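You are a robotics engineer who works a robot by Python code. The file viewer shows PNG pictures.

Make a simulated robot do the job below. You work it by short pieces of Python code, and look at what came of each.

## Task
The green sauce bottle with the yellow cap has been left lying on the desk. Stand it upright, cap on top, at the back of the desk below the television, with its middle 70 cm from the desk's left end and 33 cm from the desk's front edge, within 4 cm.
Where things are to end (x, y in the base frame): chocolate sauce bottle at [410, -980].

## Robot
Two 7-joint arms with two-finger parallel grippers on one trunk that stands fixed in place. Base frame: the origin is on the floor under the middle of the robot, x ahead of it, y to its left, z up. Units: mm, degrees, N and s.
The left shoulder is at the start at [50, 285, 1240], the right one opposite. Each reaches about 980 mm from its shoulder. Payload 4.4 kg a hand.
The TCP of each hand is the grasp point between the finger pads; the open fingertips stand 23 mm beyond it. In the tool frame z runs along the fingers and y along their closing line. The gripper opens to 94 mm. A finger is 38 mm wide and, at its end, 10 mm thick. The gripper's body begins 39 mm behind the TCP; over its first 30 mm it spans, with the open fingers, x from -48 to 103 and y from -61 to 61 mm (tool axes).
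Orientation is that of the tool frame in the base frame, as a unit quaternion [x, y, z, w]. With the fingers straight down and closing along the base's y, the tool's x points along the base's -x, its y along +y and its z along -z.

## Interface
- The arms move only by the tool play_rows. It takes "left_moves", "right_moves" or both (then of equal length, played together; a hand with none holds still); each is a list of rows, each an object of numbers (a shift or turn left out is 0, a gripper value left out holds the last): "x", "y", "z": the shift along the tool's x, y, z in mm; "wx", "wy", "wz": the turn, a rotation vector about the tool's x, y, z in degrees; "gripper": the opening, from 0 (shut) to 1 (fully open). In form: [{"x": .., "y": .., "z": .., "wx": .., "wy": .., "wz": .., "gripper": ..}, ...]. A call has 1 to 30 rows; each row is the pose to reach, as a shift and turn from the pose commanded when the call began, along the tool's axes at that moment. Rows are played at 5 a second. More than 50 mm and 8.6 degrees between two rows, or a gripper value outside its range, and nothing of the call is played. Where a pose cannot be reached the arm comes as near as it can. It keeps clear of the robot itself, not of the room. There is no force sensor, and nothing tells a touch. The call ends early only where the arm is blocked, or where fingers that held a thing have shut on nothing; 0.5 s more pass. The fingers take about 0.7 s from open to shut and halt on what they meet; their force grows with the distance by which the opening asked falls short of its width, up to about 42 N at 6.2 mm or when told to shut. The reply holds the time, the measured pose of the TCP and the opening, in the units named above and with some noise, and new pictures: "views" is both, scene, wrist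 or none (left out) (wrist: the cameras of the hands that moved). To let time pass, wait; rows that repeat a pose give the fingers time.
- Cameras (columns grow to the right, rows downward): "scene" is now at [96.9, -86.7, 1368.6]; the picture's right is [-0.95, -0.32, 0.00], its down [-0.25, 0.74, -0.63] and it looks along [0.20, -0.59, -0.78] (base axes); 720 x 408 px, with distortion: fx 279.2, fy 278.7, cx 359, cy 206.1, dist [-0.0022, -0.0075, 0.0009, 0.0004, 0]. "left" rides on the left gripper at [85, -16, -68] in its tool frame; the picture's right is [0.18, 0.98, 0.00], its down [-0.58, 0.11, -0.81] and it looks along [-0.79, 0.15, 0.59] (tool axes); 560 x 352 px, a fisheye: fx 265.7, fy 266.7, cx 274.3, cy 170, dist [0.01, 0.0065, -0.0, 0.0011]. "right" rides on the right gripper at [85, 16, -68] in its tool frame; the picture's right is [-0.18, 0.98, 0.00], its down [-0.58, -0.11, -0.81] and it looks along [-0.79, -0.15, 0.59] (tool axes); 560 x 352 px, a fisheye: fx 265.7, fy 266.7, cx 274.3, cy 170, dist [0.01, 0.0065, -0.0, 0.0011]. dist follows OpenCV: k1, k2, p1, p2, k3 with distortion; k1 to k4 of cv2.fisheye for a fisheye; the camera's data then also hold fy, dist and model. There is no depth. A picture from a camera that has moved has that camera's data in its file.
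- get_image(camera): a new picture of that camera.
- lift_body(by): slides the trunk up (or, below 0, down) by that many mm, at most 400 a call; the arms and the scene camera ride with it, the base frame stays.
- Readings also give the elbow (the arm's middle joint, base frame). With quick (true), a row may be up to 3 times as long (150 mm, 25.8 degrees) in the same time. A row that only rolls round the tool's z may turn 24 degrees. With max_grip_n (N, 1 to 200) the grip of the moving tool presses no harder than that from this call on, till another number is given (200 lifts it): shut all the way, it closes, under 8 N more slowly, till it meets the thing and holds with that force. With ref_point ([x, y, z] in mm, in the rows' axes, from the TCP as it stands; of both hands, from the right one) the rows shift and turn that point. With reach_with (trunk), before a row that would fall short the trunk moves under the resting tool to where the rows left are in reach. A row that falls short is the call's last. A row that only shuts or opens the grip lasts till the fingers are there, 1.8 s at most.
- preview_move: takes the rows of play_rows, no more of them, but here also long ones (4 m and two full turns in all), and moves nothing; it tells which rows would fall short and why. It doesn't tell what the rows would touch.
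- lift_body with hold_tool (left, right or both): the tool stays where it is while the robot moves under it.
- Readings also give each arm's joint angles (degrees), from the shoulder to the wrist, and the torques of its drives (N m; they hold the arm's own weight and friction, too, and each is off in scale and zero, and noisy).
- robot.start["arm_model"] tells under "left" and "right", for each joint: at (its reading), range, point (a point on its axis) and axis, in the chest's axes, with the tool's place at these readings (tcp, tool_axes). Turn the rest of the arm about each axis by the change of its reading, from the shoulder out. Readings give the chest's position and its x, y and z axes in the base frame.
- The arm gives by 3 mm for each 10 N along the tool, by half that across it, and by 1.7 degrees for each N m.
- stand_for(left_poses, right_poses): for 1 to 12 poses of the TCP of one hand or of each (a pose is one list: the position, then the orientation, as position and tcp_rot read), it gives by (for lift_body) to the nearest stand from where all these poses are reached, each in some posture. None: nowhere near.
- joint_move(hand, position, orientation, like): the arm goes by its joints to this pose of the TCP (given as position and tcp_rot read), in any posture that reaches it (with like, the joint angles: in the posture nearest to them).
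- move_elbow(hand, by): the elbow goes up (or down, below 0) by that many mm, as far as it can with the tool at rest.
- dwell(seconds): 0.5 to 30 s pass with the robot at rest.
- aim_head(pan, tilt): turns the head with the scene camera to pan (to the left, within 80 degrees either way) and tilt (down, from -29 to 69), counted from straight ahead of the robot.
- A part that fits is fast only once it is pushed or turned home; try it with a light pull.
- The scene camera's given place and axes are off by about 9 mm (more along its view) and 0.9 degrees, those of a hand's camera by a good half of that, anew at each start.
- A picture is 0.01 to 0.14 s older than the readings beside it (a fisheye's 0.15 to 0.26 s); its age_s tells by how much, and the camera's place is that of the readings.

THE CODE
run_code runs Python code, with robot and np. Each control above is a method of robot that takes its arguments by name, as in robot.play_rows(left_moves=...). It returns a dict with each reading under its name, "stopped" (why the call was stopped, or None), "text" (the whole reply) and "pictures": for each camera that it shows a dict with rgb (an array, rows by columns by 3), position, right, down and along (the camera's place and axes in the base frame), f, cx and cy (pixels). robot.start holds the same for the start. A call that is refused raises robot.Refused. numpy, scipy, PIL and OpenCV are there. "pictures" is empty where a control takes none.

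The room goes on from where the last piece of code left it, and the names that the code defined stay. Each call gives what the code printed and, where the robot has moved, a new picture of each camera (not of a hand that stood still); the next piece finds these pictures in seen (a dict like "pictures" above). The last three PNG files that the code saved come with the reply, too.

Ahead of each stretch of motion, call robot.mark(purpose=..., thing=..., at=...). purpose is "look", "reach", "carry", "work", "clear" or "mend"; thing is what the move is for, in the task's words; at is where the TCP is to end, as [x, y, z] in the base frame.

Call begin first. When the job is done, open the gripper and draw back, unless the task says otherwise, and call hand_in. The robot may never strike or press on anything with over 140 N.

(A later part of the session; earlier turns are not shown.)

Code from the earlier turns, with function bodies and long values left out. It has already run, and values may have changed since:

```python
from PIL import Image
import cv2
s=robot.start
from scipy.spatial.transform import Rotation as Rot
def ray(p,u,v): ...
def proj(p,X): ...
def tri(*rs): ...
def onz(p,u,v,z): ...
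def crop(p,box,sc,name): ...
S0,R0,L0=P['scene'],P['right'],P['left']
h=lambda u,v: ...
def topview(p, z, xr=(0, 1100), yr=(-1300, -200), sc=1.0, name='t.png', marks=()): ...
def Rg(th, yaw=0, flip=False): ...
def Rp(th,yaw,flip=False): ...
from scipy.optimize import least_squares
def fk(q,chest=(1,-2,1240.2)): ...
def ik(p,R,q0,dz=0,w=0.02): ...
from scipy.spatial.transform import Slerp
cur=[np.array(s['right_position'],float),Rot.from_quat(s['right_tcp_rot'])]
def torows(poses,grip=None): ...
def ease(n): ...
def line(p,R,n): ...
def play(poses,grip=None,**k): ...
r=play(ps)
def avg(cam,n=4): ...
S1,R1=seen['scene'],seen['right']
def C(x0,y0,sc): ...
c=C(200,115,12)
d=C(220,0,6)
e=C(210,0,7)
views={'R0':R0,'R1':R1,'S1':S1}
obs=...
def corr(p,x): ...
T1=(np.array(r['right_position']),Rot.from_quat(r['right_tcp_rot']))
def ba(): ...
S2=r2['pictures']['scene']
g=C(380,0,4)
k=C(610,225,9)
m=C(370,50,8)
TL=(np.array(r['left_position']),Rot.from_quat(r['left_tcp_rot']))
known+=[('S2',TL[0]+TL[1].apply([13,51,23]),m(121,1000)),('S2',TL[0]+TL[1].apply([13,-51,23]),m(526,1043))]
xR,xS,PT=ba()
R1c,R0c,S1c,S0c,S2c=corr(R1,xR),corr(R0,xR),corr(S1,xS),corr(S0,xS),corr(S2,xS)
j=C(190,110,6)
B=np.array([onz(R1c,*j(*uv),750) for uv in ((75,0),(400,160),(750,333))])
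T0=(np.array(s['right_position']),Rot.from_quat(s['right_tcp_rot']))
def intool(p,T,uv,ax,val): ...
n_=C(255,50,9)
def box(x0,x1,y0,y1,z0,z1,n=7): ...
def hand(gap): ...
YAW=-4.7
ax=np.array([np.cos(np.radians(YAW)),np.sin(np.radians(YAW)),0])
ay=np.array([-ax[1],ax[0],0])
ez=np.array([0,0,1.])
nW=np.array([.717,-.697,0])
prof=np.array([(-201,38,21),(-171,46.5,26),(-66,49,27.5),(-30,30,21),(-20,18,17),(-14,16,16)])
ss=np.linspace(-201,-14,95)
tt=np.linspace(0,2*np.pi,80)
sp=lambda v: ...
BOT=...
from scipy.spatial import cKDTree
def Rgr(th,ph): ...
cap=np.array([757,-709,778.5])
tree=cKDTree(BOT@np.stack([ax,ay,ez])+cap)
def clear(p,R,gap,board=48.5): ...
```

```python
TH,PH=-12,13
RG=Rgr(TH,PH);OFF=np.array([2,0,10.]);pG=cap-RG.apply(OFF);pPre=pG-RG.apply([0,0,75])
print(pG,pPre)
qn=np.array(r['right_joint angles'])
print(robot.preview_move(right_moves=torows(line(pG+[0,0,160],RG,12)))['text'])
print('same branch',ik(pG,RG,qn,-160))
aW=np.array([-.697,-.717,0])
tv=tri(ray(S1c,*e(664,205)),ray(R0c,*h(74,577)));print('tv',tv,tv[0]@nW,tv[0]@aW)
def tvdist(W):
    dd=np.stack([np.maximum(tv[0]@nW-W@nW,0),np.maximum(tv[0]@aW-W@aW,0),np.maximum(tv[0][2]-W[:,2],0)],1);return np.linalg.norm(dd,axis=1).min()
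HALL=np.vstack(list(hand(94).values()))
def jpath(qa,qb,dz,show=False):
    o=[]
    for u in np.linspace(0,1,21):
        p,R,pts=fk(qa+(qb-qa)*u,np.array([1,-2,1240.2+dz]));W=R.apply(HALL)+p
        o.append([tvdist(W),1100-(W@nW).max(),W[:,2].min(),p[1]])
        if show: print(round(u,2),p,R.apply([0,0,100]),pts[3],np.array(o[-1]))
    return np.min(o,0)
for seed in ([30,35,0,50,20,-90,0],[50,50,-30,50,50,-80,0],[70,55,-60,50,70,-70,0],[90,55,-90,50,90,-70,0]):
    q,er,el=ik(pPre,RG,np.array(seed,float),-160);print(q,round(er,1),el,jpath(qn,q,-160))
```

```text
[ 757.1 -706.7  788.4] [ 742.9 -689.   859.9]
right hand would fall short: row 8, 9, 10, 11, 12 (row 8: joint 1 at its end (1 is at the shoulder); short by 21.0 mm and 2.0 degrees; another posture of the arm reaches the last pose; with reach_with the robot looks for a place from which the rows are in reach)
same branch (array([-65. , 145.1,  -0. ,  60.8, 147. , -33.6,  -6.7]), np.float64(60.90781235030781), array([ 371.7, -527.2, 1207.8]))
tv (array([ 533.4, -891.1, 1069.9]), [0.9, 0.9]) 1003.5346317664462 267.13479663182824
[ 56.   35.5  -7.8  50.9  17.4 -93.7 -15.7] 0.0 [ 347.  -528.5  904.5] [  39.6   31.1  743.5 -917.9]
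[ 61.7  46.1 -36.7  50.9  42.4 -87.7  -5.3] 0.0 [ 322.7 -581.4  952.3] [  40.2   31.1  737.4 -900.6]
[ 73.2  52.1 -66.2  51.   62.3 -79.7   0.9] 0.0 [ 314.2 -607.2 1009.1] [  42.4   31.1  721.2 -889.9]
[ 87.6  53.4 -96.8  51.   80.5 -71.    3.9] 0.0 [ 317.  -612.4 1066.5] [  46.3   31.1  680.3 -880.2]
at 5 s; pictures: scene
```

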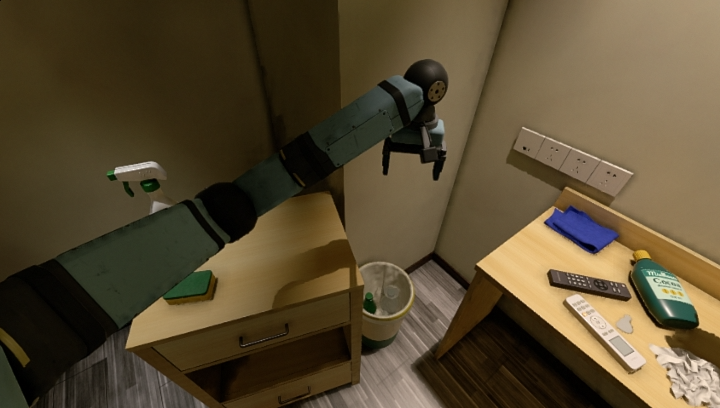

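```python
def plen(qa,qb,dz=0):
    Pp=np.array([fk(qa+(qb-qa)*u,np.array([1,-2,1240.2+dz]))[0] for u in np.linspace(0,1,21)])
    return np.linalg.norm(np.diff(Pp,axis=0),axis=1).sum(),min(Pp[0,2],Pp[-1,2])-Pp[:,2].min()
res=[]
for tgt in ([550,-690,1050],[520,-650,1050],[560,-620,1050],[600,-600,1050],[600,-660,1050],[640,-640,1050],[600,-660,1090]):
  for seed in ([0,60,10,80,50,-90,0],[25,60,-10,80,50,-90,0],[45,60,-35,80,60,-80,0],[65,65,-60,80,70,-70,0]):
    q,er,el=ik(np.array(tgt,float),RG,np.array(seed,float),0);L,dip=plen(qn,q)
    print(tgt,q,el,jpath(qn,q,0),round(L),round(dip),round(L+np.linalg.norm(np.array(tgt)-[0,0,160]-pPre)))
```

```text
[550, -690, 1050] [  22.1   60.5   -0.4   92.8   47.1 -102.2    1.7] [ 147.3 -652.6 1056.1] [  69.9  151.6  996.2 -783.4] 284 18 479
[550, -690, 1050] [ 22.8  65.8  -6.2  92.8  52.7 -98.    5.3] [ 136.9 -669.1 1087. ] [  71.1  151.7  998.8 -780.5] 274 15 470
[550, -690, 1050] [ 38.2  78.6 -34.7  92.8  65.9 -85.8  12.6] [ 122.4 -696.4 1176.1] [  69.8  151.6 1001.2 -785.6] 290 12 486
[550, -690, 1050] [ 61.4  82.  -62.7  92.8  70.6 -80.8  14.6] [ 121.9 -700.5 1212. ] [  66.3  151.1  994.9 -801. ] 349 20 544
[520, -650, 1050] [  14.8   62.     3.1  102.1   49.8 -103.8    8.3] [ 120.4 -658.5 1055.8] [  90.7  152.2  996.5 -751.2] 247 18 475
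[520, -650, 1050] [  14.6   66.5   -0.5  102.1   53.9 -100.1   11.3] [ 112.5 -672.1 1083. ] [  92.1  152.2  999.  -748.3] 237 15 465
[520, -650, 1050] [ 36.8  83.5 -37.4 102.1  68.5 -83.9  20.1] [  99.4 -702.9 1201.9] [  86.6  152.2 1004.2 -758.1] 260 9 489
[520, -650, 1050] [ 60.5  85.4 -63.6 102.1  70.7 -81.   21.2] [ 100.1 -704.2 1222.6] [  80.   152.2  999.2 -776. ] 322 15 550
[560, -620, 1050] [  25.3   55.7   -4.1   99.    43.9 -107.6    8. ] [ 170.7 -633.2 1033.7] [  81.7  152.2  980.4 -766.1] 337 35 534
[560, -620, 1050] [  26.7   61.3  -10.3   99.    49.8 -103.3   12.2] [ 160.5 -653.7 1066. ] [  83.   152.2  984.4 -763.4] 327 32 524
[560, -620, 1050] [ 39.8  73.6 -34.5  99.   62.  -91.8  20. ] [ 146.5 -686.7 1151.2] [  81.7  152.2  989.8 -766.3] 331 26 529
[560, -620, 1050] [ 62.1  78.4 -62.6  99.   68.  -85.   23.2] [ 145.2 -694.9 1200.7] [  76.4  152.2  985.  -779.7] 379 32 577
[600, -600, 1050] [  33.    50.3   -8.8   94.2   38.8 -109.1    6.8] [ 214.9 -608.1 1023.8] [  71.4  151.9  963.8 -782.6] 420 53 591
[600, -600, 1050] [  34.9   55.6  -15.7   94.2   45.1 -105.3   11.2] [ 205.1 -630.4 1052.8] [  72.5  152.1  967.8 -780. ] 411 49 582
[600, -600, 1050] [ 44.9  65.9 -35.6  94.2  57.1 -96.   18.8] [ 191.3 -665.5 1122.6] [  72.6  152.1  973.  -780.1] 410 45 581
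[600, -600, 1050] [ 64.2  71.9 -62.6  94.2  65.8 -87.6  23.4] [ 187.5 -680.8 1184.4] [  70.7  151.9  968.7 -788.6] 445 50 616
[600, -660, 1050] [  32.9   53.5   -7.    87.9   40.3 -105.     0.9] [ 204.4 -623.1 1039.4] [  61.   149.5  976.6 -801.6] 391 39 540
[600, -660, 1050] [  34.6   58.6  -14.    87.9   46.6 -101.3    5. ] [ 193.6 -642.8 1067.4] [  62.   149.8  979.6 -798.9] 383 36 532
[600, -660, 1050] [ 44.6  68.4 -34.8  87.9  58.7 -92.2  11.9] [ 178.5 -673.5 1134.3] [  62.8  150.1  982.4 -799.2] 386 34 535
[600, -660, 1050] [ 64.   74.  -62.2  87.9  67.2 -84.5  15.8] [ 174.3 -685.9 1190.4] [  62.   150.1  975.9 -807.8] 426 42 575
[640, -640, 1050] [  39.7   48.4  -10.9   82.7   35.6 -105.5   -0. ] [ 245.9 -598.7 1036.1] [  54.   138.6  958.9 -817.3] 477 57 595
[640, -640, 1050] [  41.7   53.2  -18.3   82.7   42.2 -102.2    4.1] [ 235.8 -619.5 1061. ] [  54.9  139.   961.6 -814.4] 470 55 588
[640, -640, 1050] [ 50.1  61.8 -37.   82.7  54.4 -94.6  11. ] [ 221.4 -651.6 1118.3] [  56.3  139.   964.  -812.7] 470 54 588
[640, -640, 1050] [ 66.5  67.8 -62.8  82.7  64.9 -86.3  15.8] [ 215.4 -669.1 1178.7] [  57.1  139.   957.7 -817.5] 498 62 616
[600, -660, 1090] [  37.2   54.1   -7.5   88.2   40.9 -108.9    0.4] [ 216.9 -625.7 1054.3] [  61.3  149.5 1003.2 -799.9] 384 13 546
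[600, -660, 1090] [  38.9   59.   -14.3   88.2   47.2 -105.3    4.3] [ 204.6 -644.4 1080.5] [  62.3  149.9 1006.2 -797.1] 376 11 538
[600, -660, 1090] [ 48.4  68.4 -34.1  88.2  59.2 -96.6  10.9] [ 185.3 -673.5 1143.2] [  63.4  150.2 1009.3 -796.8] 379 8 540
[600, -660, 1090] [ 67.2  74.  -60.8  88.2  67.9 -89.   14.7] [ 176.8 -686.  1198. ] [  62.4  150.1 1003.  -804.9] 417 17 578
at 5 s; pictures: none, as the robot has not moved
```

```python
tgt=np.array([545,-670,1060.])
q,er,el=ik(tgt,RG,np.array([36,60,-24,80,56,-85,0.]),0);print(q,el,jpath(qn,q,0),plen(qn,q))
robot.mark(purpose='reach',thing='green sauce bottle',at=tgt.tolist())
r=robot.joint_move(hand='right',position=tgt.tolist(),orientation=RG.as_quat().tolist(),like=q.tolist());print(r['text'])
cur[:]=[tgt,RG]
robot.mark(purpose='look',thing='green sauce bottle',at=tgt.tolist())
r=robot.aim_head(pan=-35,tilt=35)
```

```text
[ 28.5  74.5 -19.9  96.1  61.6 -92.3  12.9] [ 124.3 -689.9 1144.6] [  78.1  152.2 1008.5 -768.7] (np.float64(264.7976671081795), np.float64(5.6400356773633575))
clock: 8.8
left_position: [647.1, -20.3, 1079.1]
left_tcp_rot: [0.0, 1.0, -0.001, 0.001]
left_finger_gap: 93.9
left_joint angles: [66.2, 2.0, -53.3, 76.1, 55.0, -115.1, 58.2]
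left_joint torques: [26.25, -1.92, 8.17, 4.46, 0.09, -0.15, 0.6]
left_elbow: [439.1, 284.5, 1084.7]
right_position: [545.3, -670.0, 1059.8]
right_tcp_rot: [0.028, 0.988, -0.119, 0.097]
right_finger_gap: 93.8
right_joint angles: [28.6, 74.1, -19.7, 95.7, 61.3, -92.6, 12.5]
right_joint torques: [12.62, 15.88, 7.75, 1.08, -0.32, 0.04, 0.13]
right_elbow: [125.1, -686.5, 1146.6]
trunk travel left (down, up): [-319.0, 244.0]
chest position: [0.9, -2.0, 1240.4]
chest axes: [[1.0, 0.0001, 0.0001], [-0.0001, 1.0, 0.0], [-0.0001, 0.0, 1.0]]
head pan, tilt: [10.0, 42.0]
at 10 s; pictures: scene, right
```

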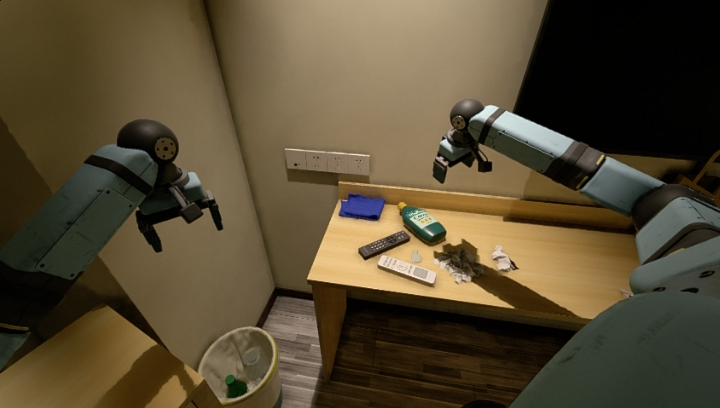

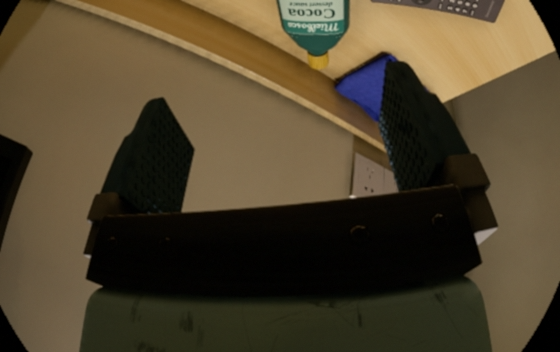

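```python
S3,R3=seen['scene'],seen['right']
robot.mark(purpose='reach',thing='green sauce bottle',at=[545,-670,900])
r=robot.lift_body(by=-160);print(r['text'])
cur[0]=cur[0]+[0,0,-160]
ps=line(pPre,RG,8)
print(robot.preview_move(right_moves=torows(ps+[(pPre+(pG-pPre)*u,RG) for u in (.33,.66,1)]))['text'])
```

```text
clock: 12.8
left_position: [645.8, -19.8, 919.6]
left_tcp_rot: [0.0, 1.0, -0.001, 0.001]
left_finger_gap: 93.9
left_joint angles: [66.1, 1.8, -53.1, 76.1, 54.8, -115.2, 58.1]
left_joint torques: [26.09, -1.8, 8.11, 4.75, 0.07, -0.12, 0.58]
left_elbow: [440.8, 280.9, 921.3]
right_position: [545.4, -669.6, 901.8]
right_tcp_rot: [0.028, 0.988, -0.118, 0.098]
right_finger_gap: 93.8
right_joint angles: [28.6, 74.1, -19.5, 95.6, 61.3, -92.7, 12.4]
right_joint torques: [12.44, 15.93, 7.8, 1.0, -0.25, 0.1, 0.08]
right_elbow: [126.8, -687.5, 982.8]
trunk travel left (down, up): [-159.0, 404.0]
chest position: [-0.4, 0.4, 1080.8]
chest axes: [[1.0, 0.0, 0.0001], [0.0, 1.0, -0.0001], [-0.0001, 0.0001, 1.0]]
head pan, tilt: [-35.0, 35.1]
every row is in reach
at 13 s; pictures: scene, right, left
```

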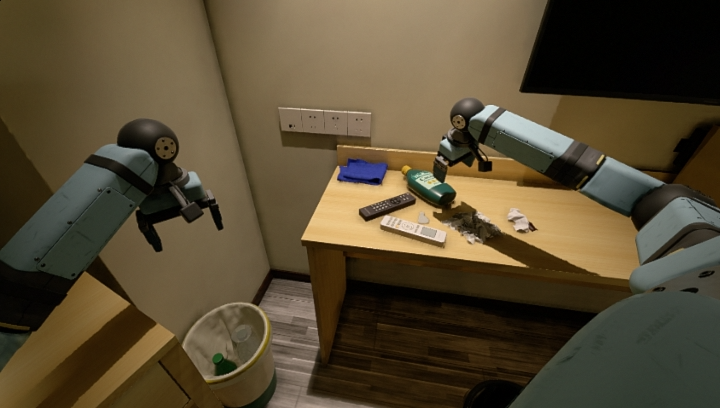

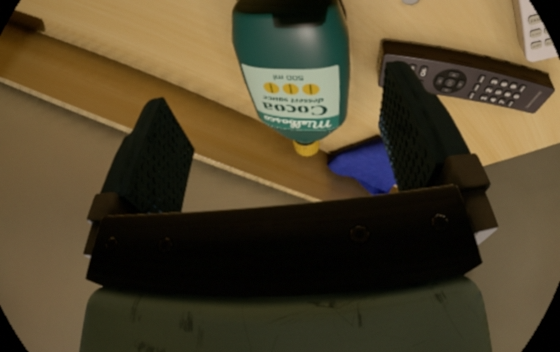

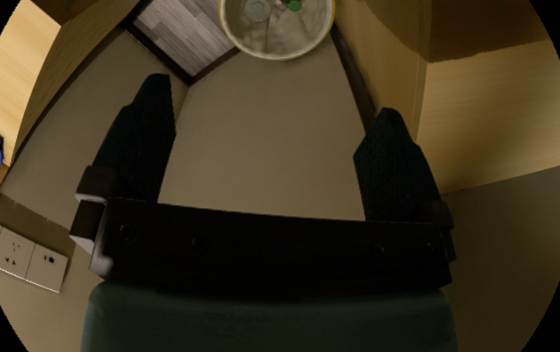

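```python
S4,R4=seen['scene'],seen['right']
robot.mark(purpose='reach',thing='green sauce bottle',at=pPre.round().tolist())
r=play(ps,grip=list(1-(1-50/94)*ease(8)))
```

```text
clock: 15.0
left_position: [645.8, -20.9, 918.1]
left_tcp_rot: [0.0, 1.0, -0.001, 0.001]
left_finger_gap: 93.9
left_joint angles: [66.1, 1.8, -53.1, 76.1, 54.7, -115.2, 58.1]
left_joint torques: [26.11, -2.58, 8.32, 4.59, 0.17, -0.18, 0.6]
left_elbow: [440.8, 280.9, 921.3]
right_position: [744.1, -690.1, 861.2]
right_tcp_rot: [0.03, 0.988, -0.115, 0.099]
right_finger_gap: 49.0
right_joint angles: [61.3, 45.0, -33.4, 50.1, 39.9, -88.5, -6.7]
right_joint torques: [23.56, 7.24, 4.05, 4.08, -0.04, 0.1, 0.09]
right_elbow: [322.2, -572.6, 948.4]
right joints allow a turn about the tool's z of: [210.0, -170.0]
trunk travel left (down, up): [-159.0, 404.0]
chest position: [-0.2, 0.4, 1080.7]
chest axes: [[1.0, 0.0001, -0.0002], [-0.0001, 1.0, -0.0001], [0.0002, 0.0001, 1.0]]
head pan, tilt: [-35.0, 35.1]
at 15 s; pictures: scene, right
```

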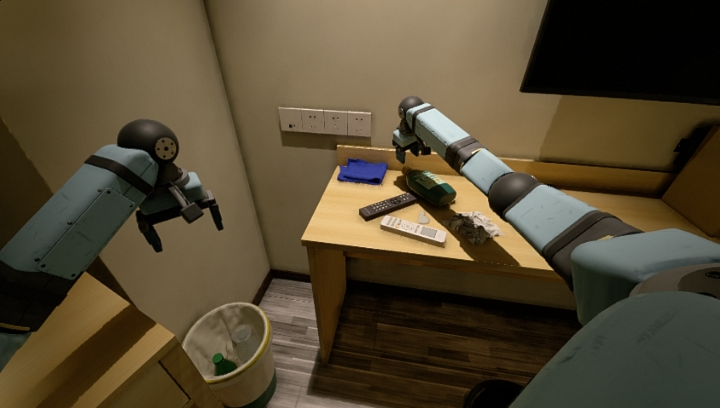

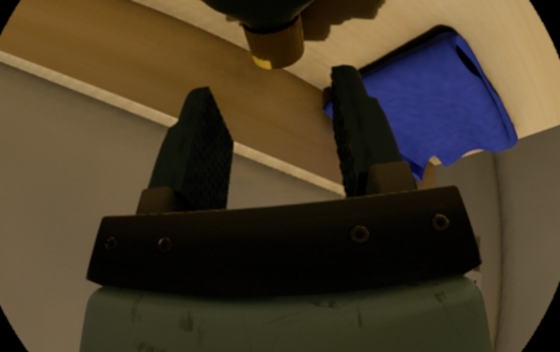

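```python
S5,R5=seen['scene'],seen['right'];T5=(np.array(r['right_position']),Rot.from_quat(r['right_tcp_rot']))
gam=lambda p,g_=.55:np.clip((p['rgb']/255.)**g_*255,0,255).astype(np.uint8)
crop(gam(R5),(170,0,390,170),6,'a.png');crop(gam(R4),(130,40,440,180),4,'b.png');crop(gam(R3,.8),(265,0,375,90),9,'c.png')
```

```text
at 15 s; pictures: a.png, b.png, c.png
```

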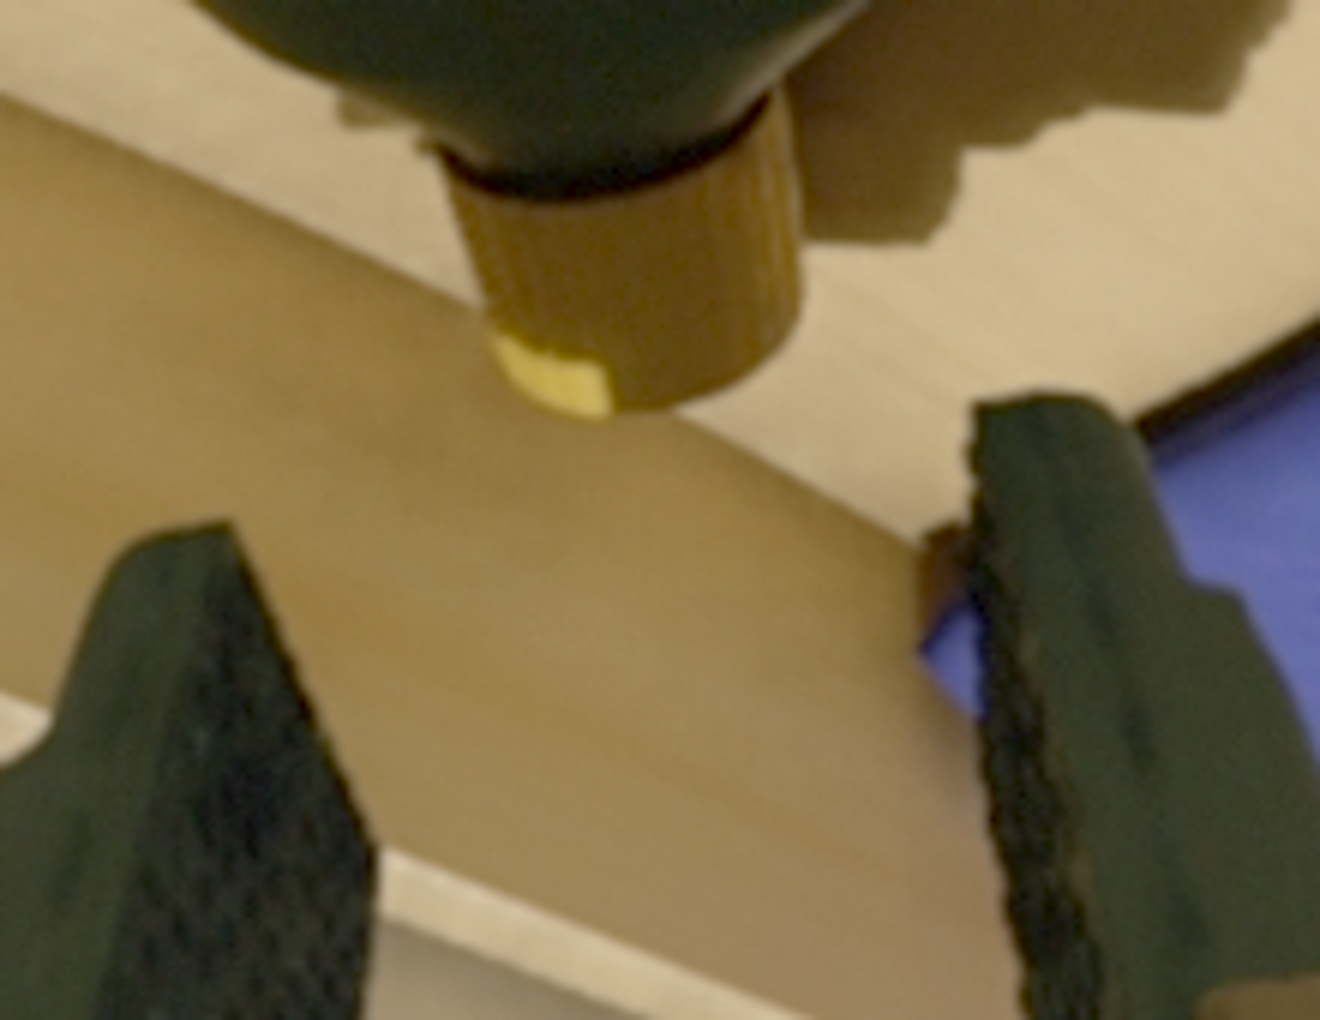

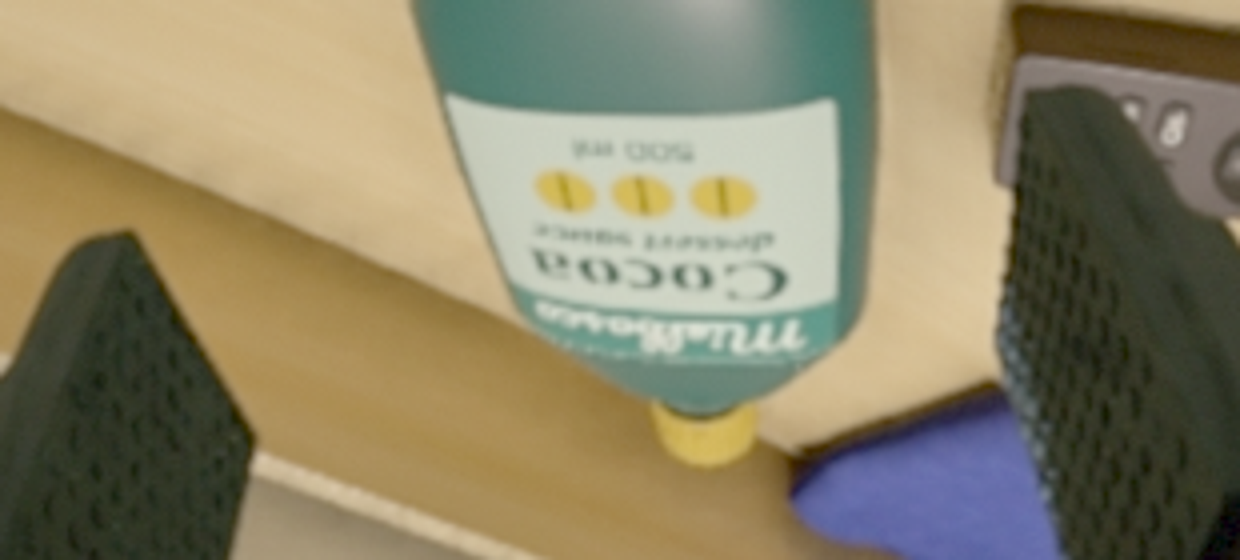

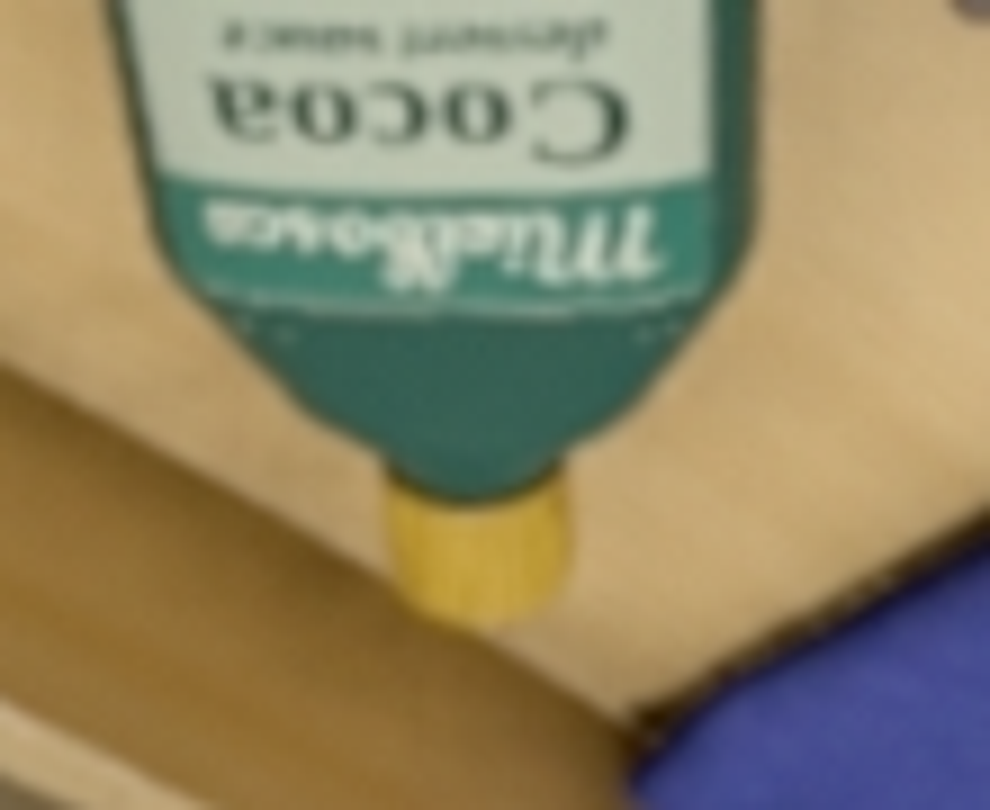

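```python
a5=C(170,0,6);a4=C(130,40,4);a3=C(265,0,9)
HV={'R0':R0,'R1':R1,'R3':R3,'R4':R4,'R5':R5}
ob={n:{v:uv for v,uv in o.items() if v[0]=='R'} for n,o in obs.items()}
for n,uv in dict(o1=a4(722,197),o2=a4(643,196),o3=a4(566,191),l1=a4(836,99),l3=a4(446,93),l2=a4(835,301)).items(): ob[n]['R4']=uv
ob['l2']['R3']=a3(709,173)
ob={n:o for n,o in ob.items() if len(o)>1};names=list(ob)
rim0={'R5':[a5(*u) for u in((460,180),(510,200),(570,203),(640,191),(710,162),(755,125))],'R3':[a3(*u) for u in((410,493),(470,508),(540,487))],'R1':[j(*u) for u in((600,171),(640,179),(680,169))],'R4':[a4(700,418)]}
rim1={'R5':[a5(*u) for u in((510,378),(550,408),(600,417),(670,406),(740,378),(785,340))],'R3':[a3(*u) for u in((425,612),(485,630),(545,606))],'R1':[j(*u) for u in((610,253),(650,263),(690,246))],'R4':[a4(*u) for u in((678,457),(708,466),(742,452))]}
side={'R5':[a5(*u) for u in((456,215),(480,300),(792,130),(804,250))],'R3':[a3(387,520),a3(573,520)],'R1':[j(585,195),j(707,195)],'R4':[a4(655,425),a4(758,422)]}
bl={'R5':[a5(*u) for u in((0,92),(250,202),(460,300),(700,420),(900,540))],'R4':[a4(*u) for u in((0,106),(250,205),(500,318))],'R3':[a3(0,362),a3(350,555),a3(600,705)],'R1':[j(75,0),j(400,160),j(750,333)]}
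bt={'R5':[a5(*u) for u in((0,692),(400,850),(800,1015))],'R4':[a4(262,452),a4(530,557)],'R3':[a3(0,692),a3(205,805)],'R1':[j(10,187),j(400,366),j(790,541)]}
fing=[((1,-24.5),a5(230,519)),((-1,-24.5),a5(381,847)),((1,24.5),a5(972,402)),((1,-46.9),a4(131,230)),((-1,-46.9),a4(258,437)),((1,46.9),a4(1026,91)),((-1,46.9),a4(996,345))]
nom=dict(R5);nom['position']=T5[1].inv().apply(R5['position']-T5[0])
for k_ in('right','down','along'): nom[k_]=T5[1].inv().apply(R5[k_])
print(nom['position'])
tt=np.linspace(-1.9,1.9,400)
def ldist(o,dd,p,u): n=np.cross(dd,u);n/=np.linalg.norm(n);return (p-o)@n
def f(x):
    V={k_:corr(p,x[:6]+x[18+6*i:24+6*i]) for i,(k_,p) in enumerate(HV.items())};o=[]
    cc=x[6:9];rad,hl,yw=x[9:12];A=np.array([np.cos(np.radians(yw)),np.sin(np.radians(yw)),0]);Y=np.cross(ez,A)
    bn,ba_,zd,zt,fw,fl=x[12:18];N=np.array([np.cos(np.radians(ba_)),np.sin(np.radians(ba_)),0]);U=np.cross(ez,N)
    X=x[48:].reshape(-1,3)
    for n,Xi in zip(names,X):
        for v,uv in ob[n].items(): o+=list((proj(V[v],Xi)[0]-uv)/(.4 if n!='corner' else 1))
    for rim,sg in((rim0,-1),(rim1,1)):
        Q=cc+sg*hl*A+rad*(np.outer(np.sin(tt),Y)+np.outer(np.cos(tt),ez))
        for v,l in rim.items():
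            uv=proj(V[v],Q)
            for w in l:
                i=min(np.linalg.norm(uv-w,axis=1).argmin(),398);t_=uv[i+1]-uv[i];t_/=np.linalg.norm(t_);e_=w-uv[i];o.append((t_[0]*e_[1]-t_[1]*e_[0])/.5)
    for v,l in side.items():
        for w in l: oo,dd=ray(V[v],*w);o.append((abs(ldist(oo,dd,cc,A))-rad)/np.linalg.norm(cc-oo)*266/.5)
    for L_,z_ in((bl,zd),(bt,zt)):
        for v,l in L_.items():
            for w in l: oo,dd=ray(V[v],*w);o.append(ldist(oo,dd,N*bn+ez*z_,U)/abs((z_-oo[2])/dd[2])*266/.7)
    Nn=corr(nom,x[:6])
    for (sx,y),uv in fing: o+=list((proj(Nn,[sx*fw,y,fl])[0]-uv)/.8)
    o+=[(fw-19)/.7,(fl-23)/.7,(X[names.index('o2')]-cc)@Y/.7,(X[names.index('spill')][2]-1-zd)/1.5]
    return np.r_[o,x[:3]/3.5,x[3:6]/.35,(x[18:48].reshape(-1,6)/[.7,.7,.7,.12,.12,.12]).ravel()]
x0=np.r_[np.zeros(6),cap,16,13,-4.7,1083,-44.2,750,832,19,23,np.zeros(30),np.array([PT[n] for n in names]).ravel()]
z=least_squares(f,x0,diff_step=None);sd=np.sqrt(np.diag(np.linalg.inv(z.jac.T@z.jac)))
print(z.cost,len(z.fun),len(x0));print(z.x[:18].round(2).tolist());print(sd[:18].round(2).tolist())
PT2=dict(zip(names,z.x[48:].reshape(-1,3)));print(PT2)
V5=corr(R5,z.x[:6]+z.x[42:48]);print(z.x[42:48].round(2).tolist())
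print('cap in tool',T5[1].inv().apply(z.x[6:9]-T5[0]))
N=np.array([np.cos(np.radians(z.x[13])),np.sin(np.radians(z.x[13])),0]);print('board gap',z.x[12]-z.x[6:9]@N)
```

```text
[ 85.6  16.1 -70. ]
40.19244490564558 186 99
[-0.37, 2.87, 11.85, -0.42, -0.18, -0.08, 758.16, -711.72, 773.35, 17.44, 14.26, -5.39, 1089.63, -45.05, 746.53, 827.54, 17.73, 22.54]
[0.39, 0.67, 0.57, 0.16, 0.16, 0.15, 1.49, 0.96, 1.78, 0.24, 0.21, 0.32, 1.64, 0.31, 1.75, 1.25, 0.19, 0.67]
{'power': array([ 654.1, -615. ,  767.8]), 'b1': array([ 636.5, -595.9,  767.7]), 'b2': array([ 654.9, -586.5,  768. ]), 'k0': array([ 654.2, -479.3,  768.7]), 'k8': array([ 653.5, -490.7,  768. ]), 'logo': array([ 656.5, -454.7,  766.6]), 'w1': array([ 589.1, -489.3,  765.5]), 'w3': array([ 575.6, -465.8,  766.1]), 'w7': array([ 565.5, -502.3,  765.2]), 'spill': array([ 574. , -599.5,  746.9]), 'corner': array([ 675.7, -249.4,  748.4]), 'o1': array([ 629.4, -682.9,  799.4]), 'o2': array([ 627.9, -699.6,  800.1]), 'o3': array([ 626.7, -716.7,  799.2]), 'l1': array([ 608.7, -658.1,  791.7]), 'l2': array([ 672.9, -662.6,  794.5]), 'l3': array([ 602.4, -738.1,  791.2])}
[0.12, 0.04, 0.12, -0.02, 0.02, 0.01]
cap in tool [ 3.2 -0.4 91.5]
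board gap 50.29265453792277
at 15 s; pictures: none, as the robot has not moved
```

```python
fing_all=fing;fing=[]
z2=least_squares(f,z.x);print(z2.cost,z2.x[:18].round(2).tolist(),T5[1].inv().apply(z2.x[6:9]-T5[0]))
for dy in (0.7,1.5):
    fing=[((sx,y+np.sign(y)*dy),uv) for (sx,y),uv in fing_all]
    z3=least_squares(f,z.x);print(dy,z3.cost,z3.x[:18].round(2).tolist(),T5[1].inv().apply(z3.x[6:9]-T5[0]))
fing=fing_all
V1=corr(R1,z.x[:6]+z.x[24:30]);V4=corr(R4,z.x[:6]+z.x[36:42])
print('foot top edge',onz(V1,*d(370,126),795),'foot low edge',onz(V1,*d(366,104),752))
print('meas-cmd',T5[0]-cur[0],(T5[1]*cur[1].inv()).as_rotvec(degrees=True))
crop(S4,(395,150,545,250),8,'a.png');crop(S3,(390,190,540,290),8,'b.png')
```

```text
27.64972139545792 [-1.39, 3.05, 3.98, -0.23, -0.16, -0.14, 751.57, -710.73, 775.48, 17.55, 14.31, -5.33, 1083.95, -44.86, 749.07, 830.34, 19.0, 23.0] [ 9.3 -0.5 88. ]
0.7 35.335670600966985 [-0.39, 3.3, 10.02, -0.37, -0.18, -0.08, 756.87, -711.31, 774.16, 17.47, 14.27, -5.38, 1088.33, -45.02, 747.45, 828.51, 18.0, 22.68] [ 4.4 -0.3 90.4]
1.5 33.31247471355765 [-0.42, 3.79, 7.94, -0.33, -0.18, -0.09, 755.39, -710.84, 775.09, 17.5, 14.29, -5.37, 1086.85, -44.99, 748.5, 829.63, 18.31, 22.83] [ 5.6 -0.2 89.1]
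foot top edge [ 557.7 -692.7  795. ] foot low edge [ 561.3 -695.   752. ]
meas-cmd [ 1.2 -1.1  1.3] [ 0.2 -0.  -0.1]
at 15 s; pictures: a.png, b.png
```

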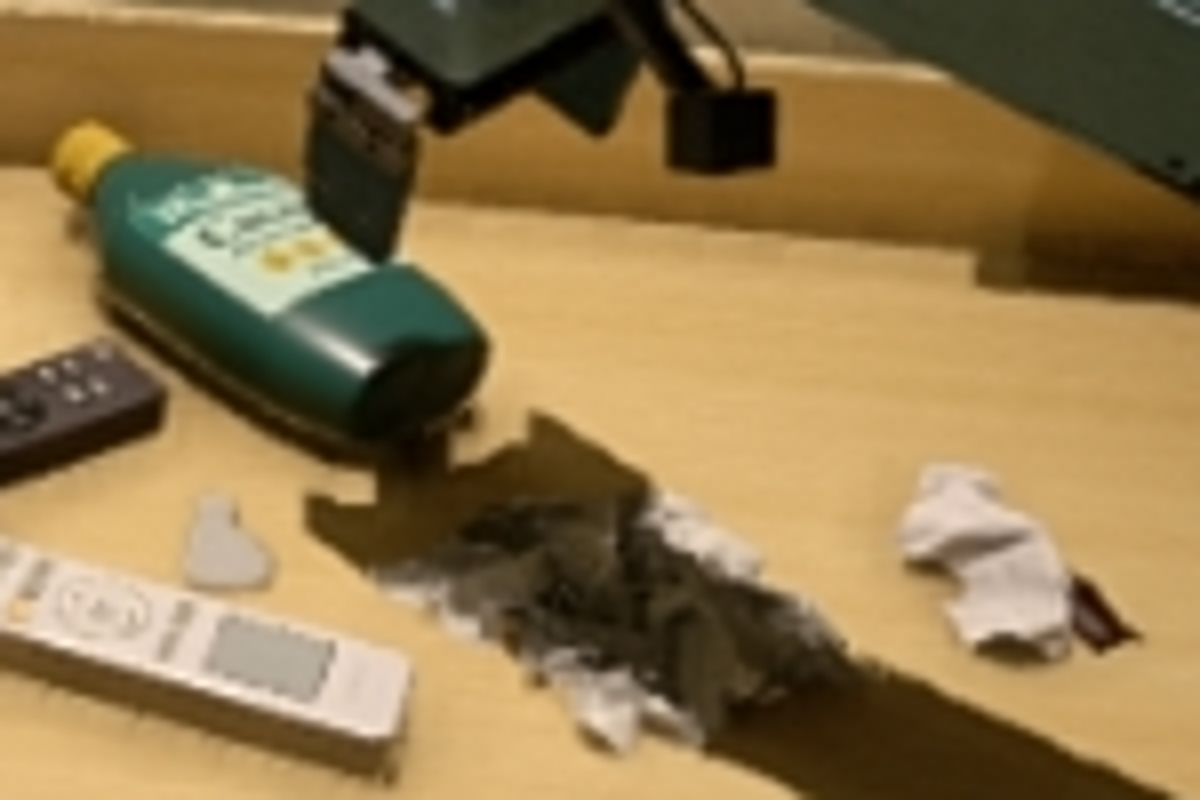

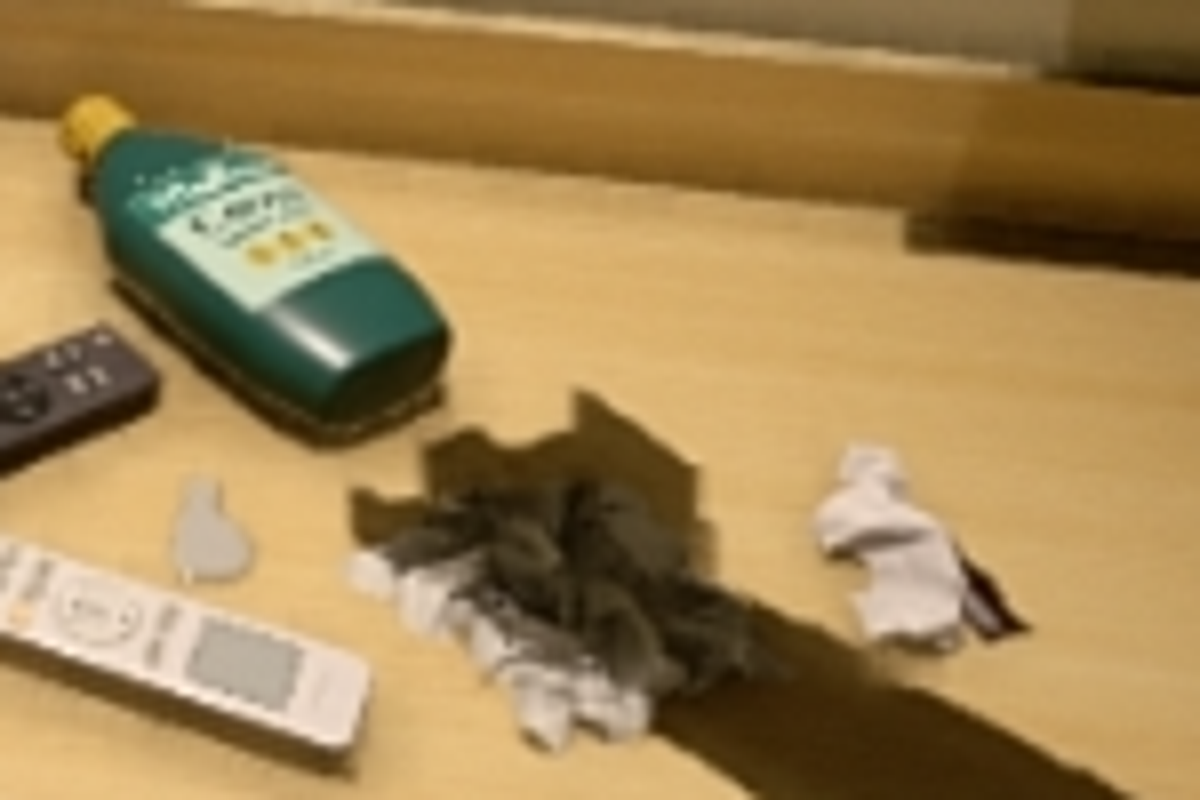

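```python
YAW=-5.3;ax=np.array([np.cos(np.radians(YAW)),np.sin(np.radians(YAW)),0]);ay=np.cross(ez,ax)
cap=np.array([755.5,-711,775.]);ZD=748.5
RG=Rgr(TH,PH);OFF=np.array([1.5,-0.3,9.5]);pG=cap-RG.apply(OFF)-np.array([.7,-.7,.7])
print(pG)
robot.mark(purpose='reach',thing='green sauce bottle',at=pG.round().tolist())
r=play(line(pG,RG,6))
```

```text
[ 754.5 -707.8  783.6]
clock: 16.6
left_position: [645.6, -21.0, 918.3]
left_tcp_rot: [0.0, 1.0, -0.001, 0.001]
left_finger_gap: 93.9
left_joint angles: [66.1, 1.8, -53.1, 76.1, 54.7, -115.2, 58.1]
left_joint torques: [26.37, -2.17, 8.35, 4.52, 0.17, -0.17, 0.61]
left_elbow: [440.8, 280.9, 921.3]
right_position: [754.7, -706.9, 784.6]
right_tcp_rot: [0.035, 0.988, -0.116, 0.101]
right_finger_gap: 49.0
right_joint angles: [60.6, 40.7, -33.7, 37.6, 38.0, -78.0, -10.2]
right_joint torques: [24.85, 7.04, 3.6, 4.24, -0.05, 0.15, 0.24]
right_elbow: [346.3, -550.6, 933.1]
right joints allow a turn about the tool's z of: [190.0, -160.0]
trunk travel left (down, up): [-159.0, 404.0]
chest position: [-0.4, 0.3, 1080.7]
chest axes: [[1.0, 0.0, 0.0001], [0.0, 1.0, -0.0001], [-0.0001, 0.0001, 1.0]]
head pan, tilt: [-35.0, 35.1]
at 17 s; pictures: scene, right
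```

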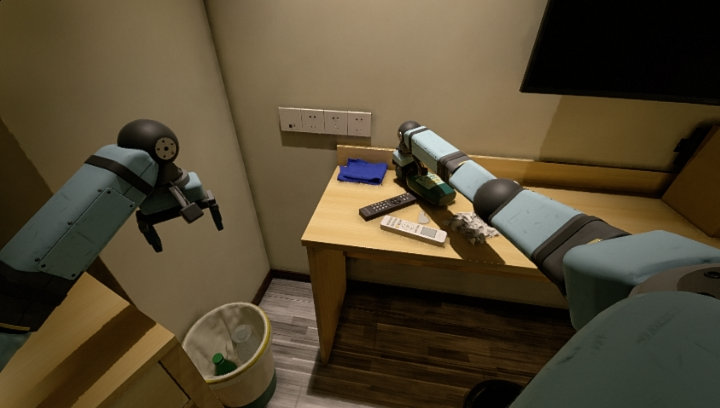

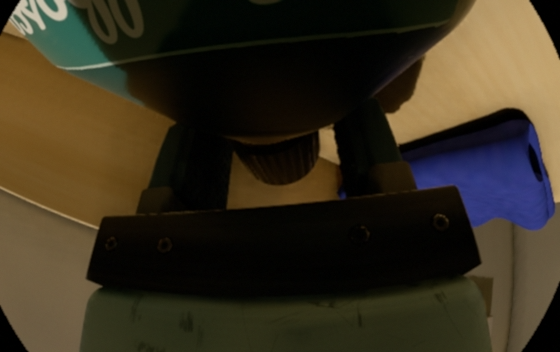

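```python
R6=seen['right'];xH=z3.x[:6];V6=corr(R6,xH)
def overlay(p,curves,name,box_=(130,60,450,260),sc=4):
    im=cv2.resize(gam(p)[box_[1]:box_[3],box_[0]:box_[2]],None,fx=sc,fy=sc,interpolation=cv2.INTER_CUBIC)
    for Q in curves:
        for u,v in (proj(p,Q)+.5-box_[:2])*sc: cv2.circle(im,(int(u),int(v)),1,(255,0,0),-1)
    Image.fromarray(im).save(name)
t2=np.linspace(-1.6,1.6,40)
overlay(V6,[cap+sg*14.3*ax+17.5*(np.outer(np.sin(t2),ay)+np.outer(np.cos(t2),ez)) for sg in(1,-1)],'a.png')
foot=cap-200*ax;edge=foot-21.5*ez
low=np.array([edge,foot+30*ax-26.5*ez])
def pivot(al,lift=0):
    Q=Rot.from_rotvec(-ay*al,degrees=True)
    dzz=ZD-(Q.apply(low-edge)+edge)[:,2].min()
    return Q.apply(pG-edge)+edge+ez*(dzz+lift),Q*RG
up=[pivot(90*u,2.5*min(1,u*4)) for u in ease(19)]
print(up[-1][0])
Qe=Rot.from_euler('z',-39.7,degrees=True)*Rot.from_rotvec(-ay*90,degrees=True)
goal=np.array([410,-980,ZD]);pE=goal+Qe.apply(pG-foot);RE=Qe*RG;print(pE,RE.apply([0,0,100]))
sl=Slerp([0,1],Rot.concatenate([up[-1][1],RE]))
test=up+[(up[-1][0]+(pE-up[-1][0])*u+ez*45*np.sin(np.pi*u),sl(u)) for u in np.linspace(.1,1,10)]
print(robot.preview_move(right_moves=torows(test))['text'])
q=np.array(r['right_joint angles'])
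for p_,R_ in test[::2]:
    q,er,el=ik(p_,R_,q,-160);print(p_,q,el)
```

```text
[ 526.7 -686.7  949.7]
[ 406.1 -971.7  947.2] [ 51.8 -83.   20.8]
every row is in reach
[ 754.2 -707.8  785.5] [ 59.8  41.3 -33.4  39.6  38.2 -78.4  -9.4] [ 338.1 -556.1  932.1]
[ 750.8 -707.5  800. ] [ 56.5  44.  -31.6  46.7  39.1 -76.9  -6.5] [ 318.4 -571.3  923.7]
[ 740.7 -706.5  829.1] [ 50.7  48.6 -27.9  58.3  40.4 -73.   -1.3] [ 282.5 -595.8  913.3]
[ 719.5 -704.6  867.8] [ 42.1  54.2 -22.1  71.5  40.8 -65.8   5.7] [ 233.4 -623.4  906. ]
[ 685.6 -701.4  904.7] [ 29.3  59.6 -12.7  84.3  38.5 -55.2  14.7] [ 173.8 -647.1  901.1]
[ 642.3 -697.4  932.7] [ 12.4  58.3   4.6  95.2  30.9 -45.1  20.9] [ 117.5 -645.2  870.2]
[ 597.5 -693.2  947.8] [  1.3  50.3  19.1 102.9  23.9 -35.7  21.2] [  75.7 -614.5  817.7]
[ 559.7 -689.7  952. ] [ -4.2  42.9  26.8 107.3  20.4 -25.9  20.3] [  46.5 -579.3  778. ]
[ 535.1 -687.5  950.8] [ -6.9  38.1  30.4 109.2  19.  -18.5  19.6] [  29.2 -554.3  756.3]
[ 526.7 -686.7  949.7] [ -7.7  36.6  31.4 109.7  18.6 -15.7  19.4] [  23.5 -545.5  749.7]
[ 502.6 -743.7  975.7] [ -6.3  36.9  37.4 108.1  16.7 -19.9  19.4] [  30.8 -548.8  751.8]
[ 478.4 -800.7  991.5] [ -4.1  37.2  42.3 104.8  13.8 -22.4  19. ] [  42.1 -551.8  753.7]
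[ 454.3 -857.7  991. ] [ -1.3  36.9  46.3  99.8   9.8 -22.5  18. ] [  57.2 -550.6  752.6]
[ 430.2 -914.7  974.2] [  2.6  35.8  49.9  92.9   4.5 -20.1  16.6] [  78.6 -545.3  749.5]
[ 406.1 -971.7  947.2] [  8.1  34.8  53.9  84.1  -1.7 -15.5  14.6] [ 109.7 -540.1  749.6]
at 17 s; pictures: scene, a.png
```

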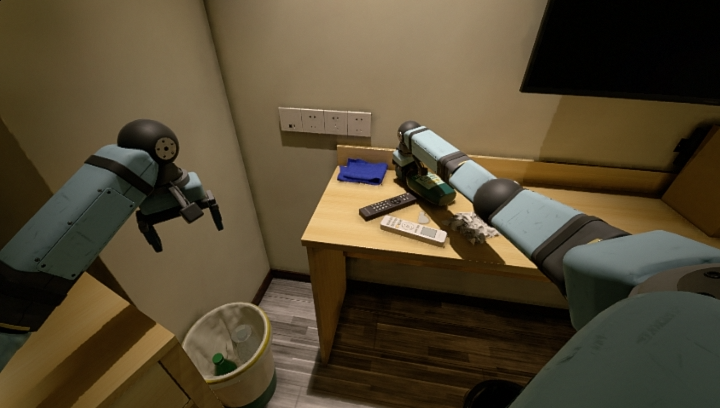

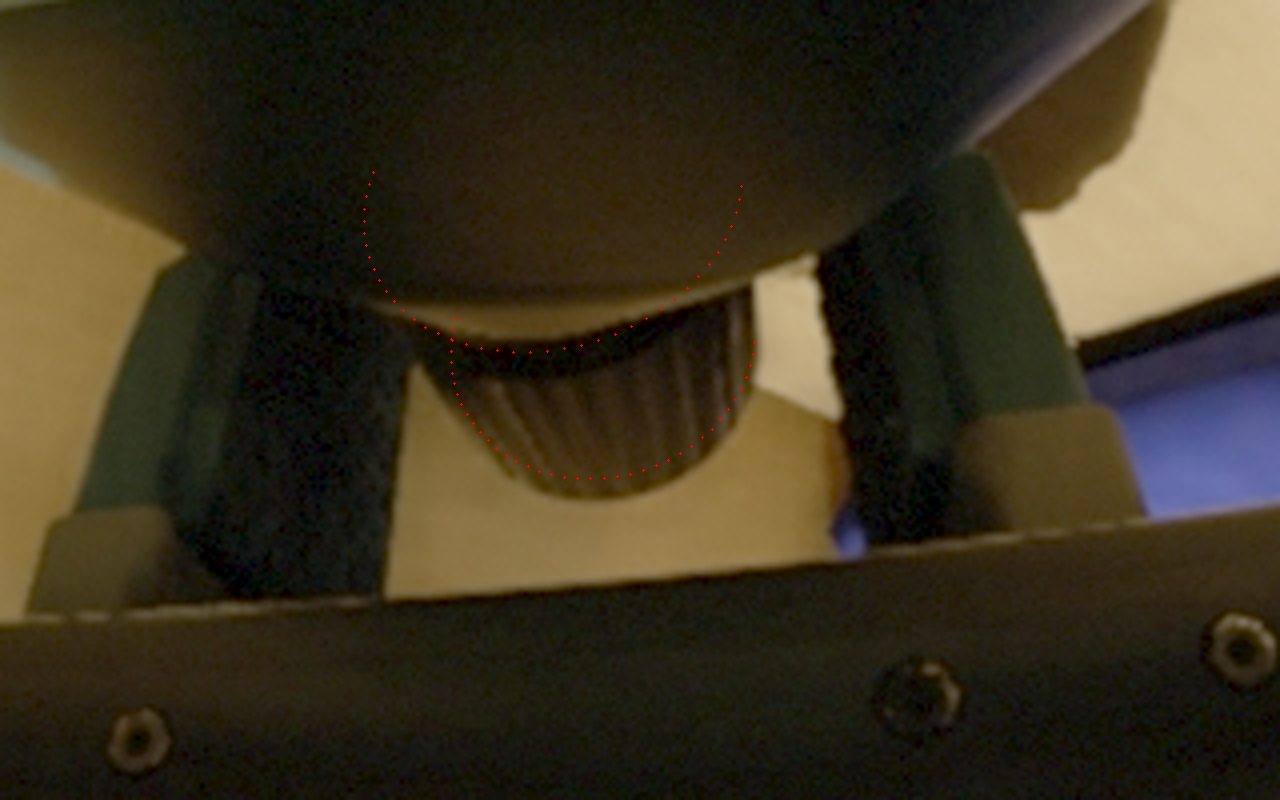

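```python
r=robot.play_rows(right_moves=[{'gripper':0}]);print(r['right_finger_gap'],r['right_position'],r['right_joint torques'],r['stopped']);rG=r
```

```text
32.7 [754.7, -706.8, 784.8] [23.57, 6.66, 3.41, 3.77, 0.0, -0.24, 0.05] None
at 17 s; pictures: scene, right
```

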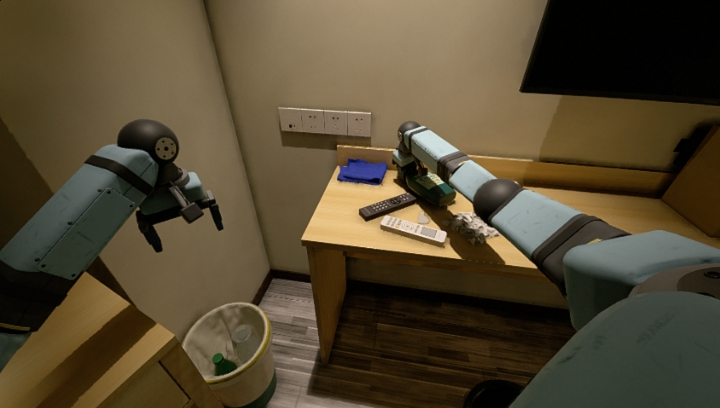

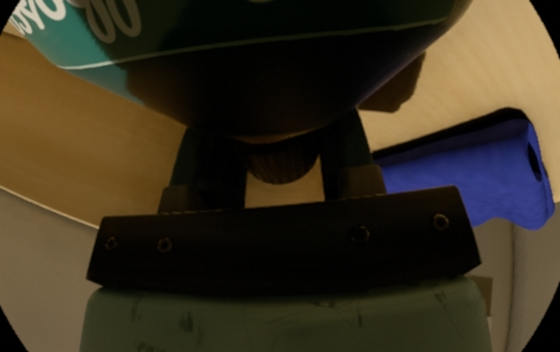

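```python
R7=seen['right']
n=19;us=ease(n);ti=np.arange(1,n+1)/n
ss_=lambda t:(lambda t:t*t*(3-2*t))(np.clip(t,0,1))
up=[pivot(90*u,2.5*min(1,u*4)+32*ss_((t-.68)/.32)) for u,t in zip(us,ti)]
robot.mark(purpose='carry',thing='green sauce bottle',at=up[-1][0].round().tolist())
r=play(up)
```

```text
clock: 21.5
left_position: [645.9, -21.3, 917.9]
left_tcp_rot: [0.0, 1.0, -0.001, 0.001]
left_finger_gap: 93.9
left_joint angles: [66.1, 1.8, -53.1, 76.1, 54.7, -115.2, 58.1]
left_joint torques: [26.29, -1.72, 8.25, 4.94, 0.14, -0.2, 0.59]
left_elbow: [440.8, 280.9, 921.3]
right_position: [526.1, -687.6, 980.3]
right_tcp_rot: [0.101, 0.622, -0.123, 0.766]
right_finger_gap: 32.5
right_joint angles: [-10.6, 44.1, 30.5, 111.0, 5.6, -18.1, 39.5]
right_joint torques: [9.52, 16.89, 7.87, 5.89, -0.46, 1.63, 0.19]
right_elbow: [13.3, -581.9, 787.3]
right joints allow a turn about the tool's z of: [340.0, -300.0]
trunk travel left (down, up): [-159.0, 404.0]
chest position: [-0.0, -0.1, 1080.8]
chest axes: [[1.0, 0.0, -0.0003], [0.0, 1.0, 0.0005], [0.0003, -0.0005, 1.0]]
head pan, tilt: [-35.0, 35.1]
at 21 s; pictures: scene, right
```

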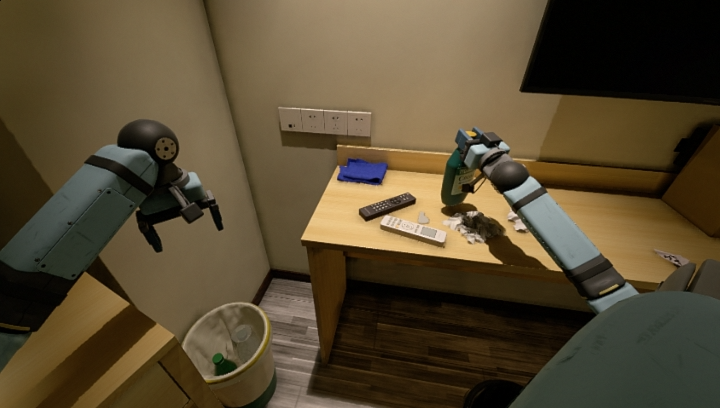

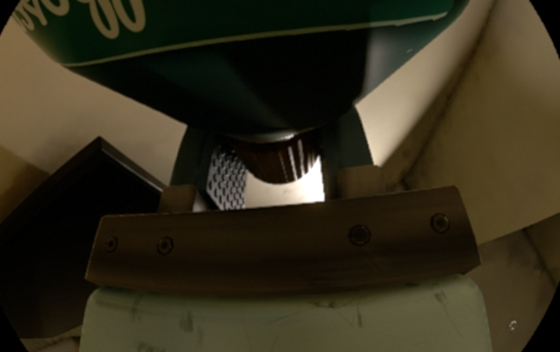

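```python
S8,R8=seen['scene'],seen['right'];rU=r
S8c=corr(S8,xS)
print('wrapper',onz(S8c,668,258,755),'corner',onz(S8c,301,239,ZD),'power',proj(S8c,PT2['power']))
Qn=Rot.from_quat(r['right_tcp_rot'])*Rot.from_quat(rG['right_tcp_rot']).inv()
def botpts(r):
    Qn=Rot.from_quat(r['right_tcp_rot'])*Rot.from_quat(rG['right_tcp_rot']).inv()
    return Qn.apply(BOT.reshape(95,80,3)[[0,15,68,94]].reshape(-1,3)@np.stack([ax,ay,ez])+cap-rG['right_position'])+r['right_position']
t3=np.linspace(0,6.28,50)
overlay(S8c,[botpts(r),goal+50*np.stack([np.cos(t3),np.sin(t3),0*t3],1)],'a.png',(410,110,600,260),7)
n=16;ti=np.arange(1,n+1)/n;p0=cur[0].copy();sl=Slerp([0,1],Rot.concatenate([cur[1],RE]));ps=[]
for t in ti:
    u=.5-.5*np.cos(np.pi*min(1,t/.85));p_=p0+(pE-p0)*u;p_[2]=p0[2]+12*ss_(t/.3)+(pE[2]+6-p0[2]-12)*ss_((t-.55)/.45);ps.append((p_,sl(min(u,1))))
print(np.array([p_ for p_,_ in ps]));print(robot.preview_move(right_moves=torows(ps))['text'])
```

```text
wrapper [  76.2 -967.2  755. ] corner [ 670.8 -248.9  748.5] power [[406.7 193.3]]
[[ 525.1 -690.5  983.1]
 [ 520.4 -701.6  986.2]
 [ 512.8 -719.6  989.9]
 [ 502.7 -743.3  992.8]
 [ 490.7 -771.6  993.7]
 [ 477.5 -803.   993.7]
 [ 463.6 -835.8  993.7]
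 [ 449.9 -868.2  993.7]
 [ 437.1 -898.6  993.6]
 [ 425.8 -925.2  990.7]
 [ 416.7 -946.8  984.7]
 [ 410.2 -962.1  976.8]
 [ 406.7 -970.4  968.5]
 [ 406.1 -971.7  960.9]
 [ 406.1 -971.7  955.4]
 [ 406.1 -971.7  953.2]]
every row is in reach
at 21 s; pictures: scene, a.png
```

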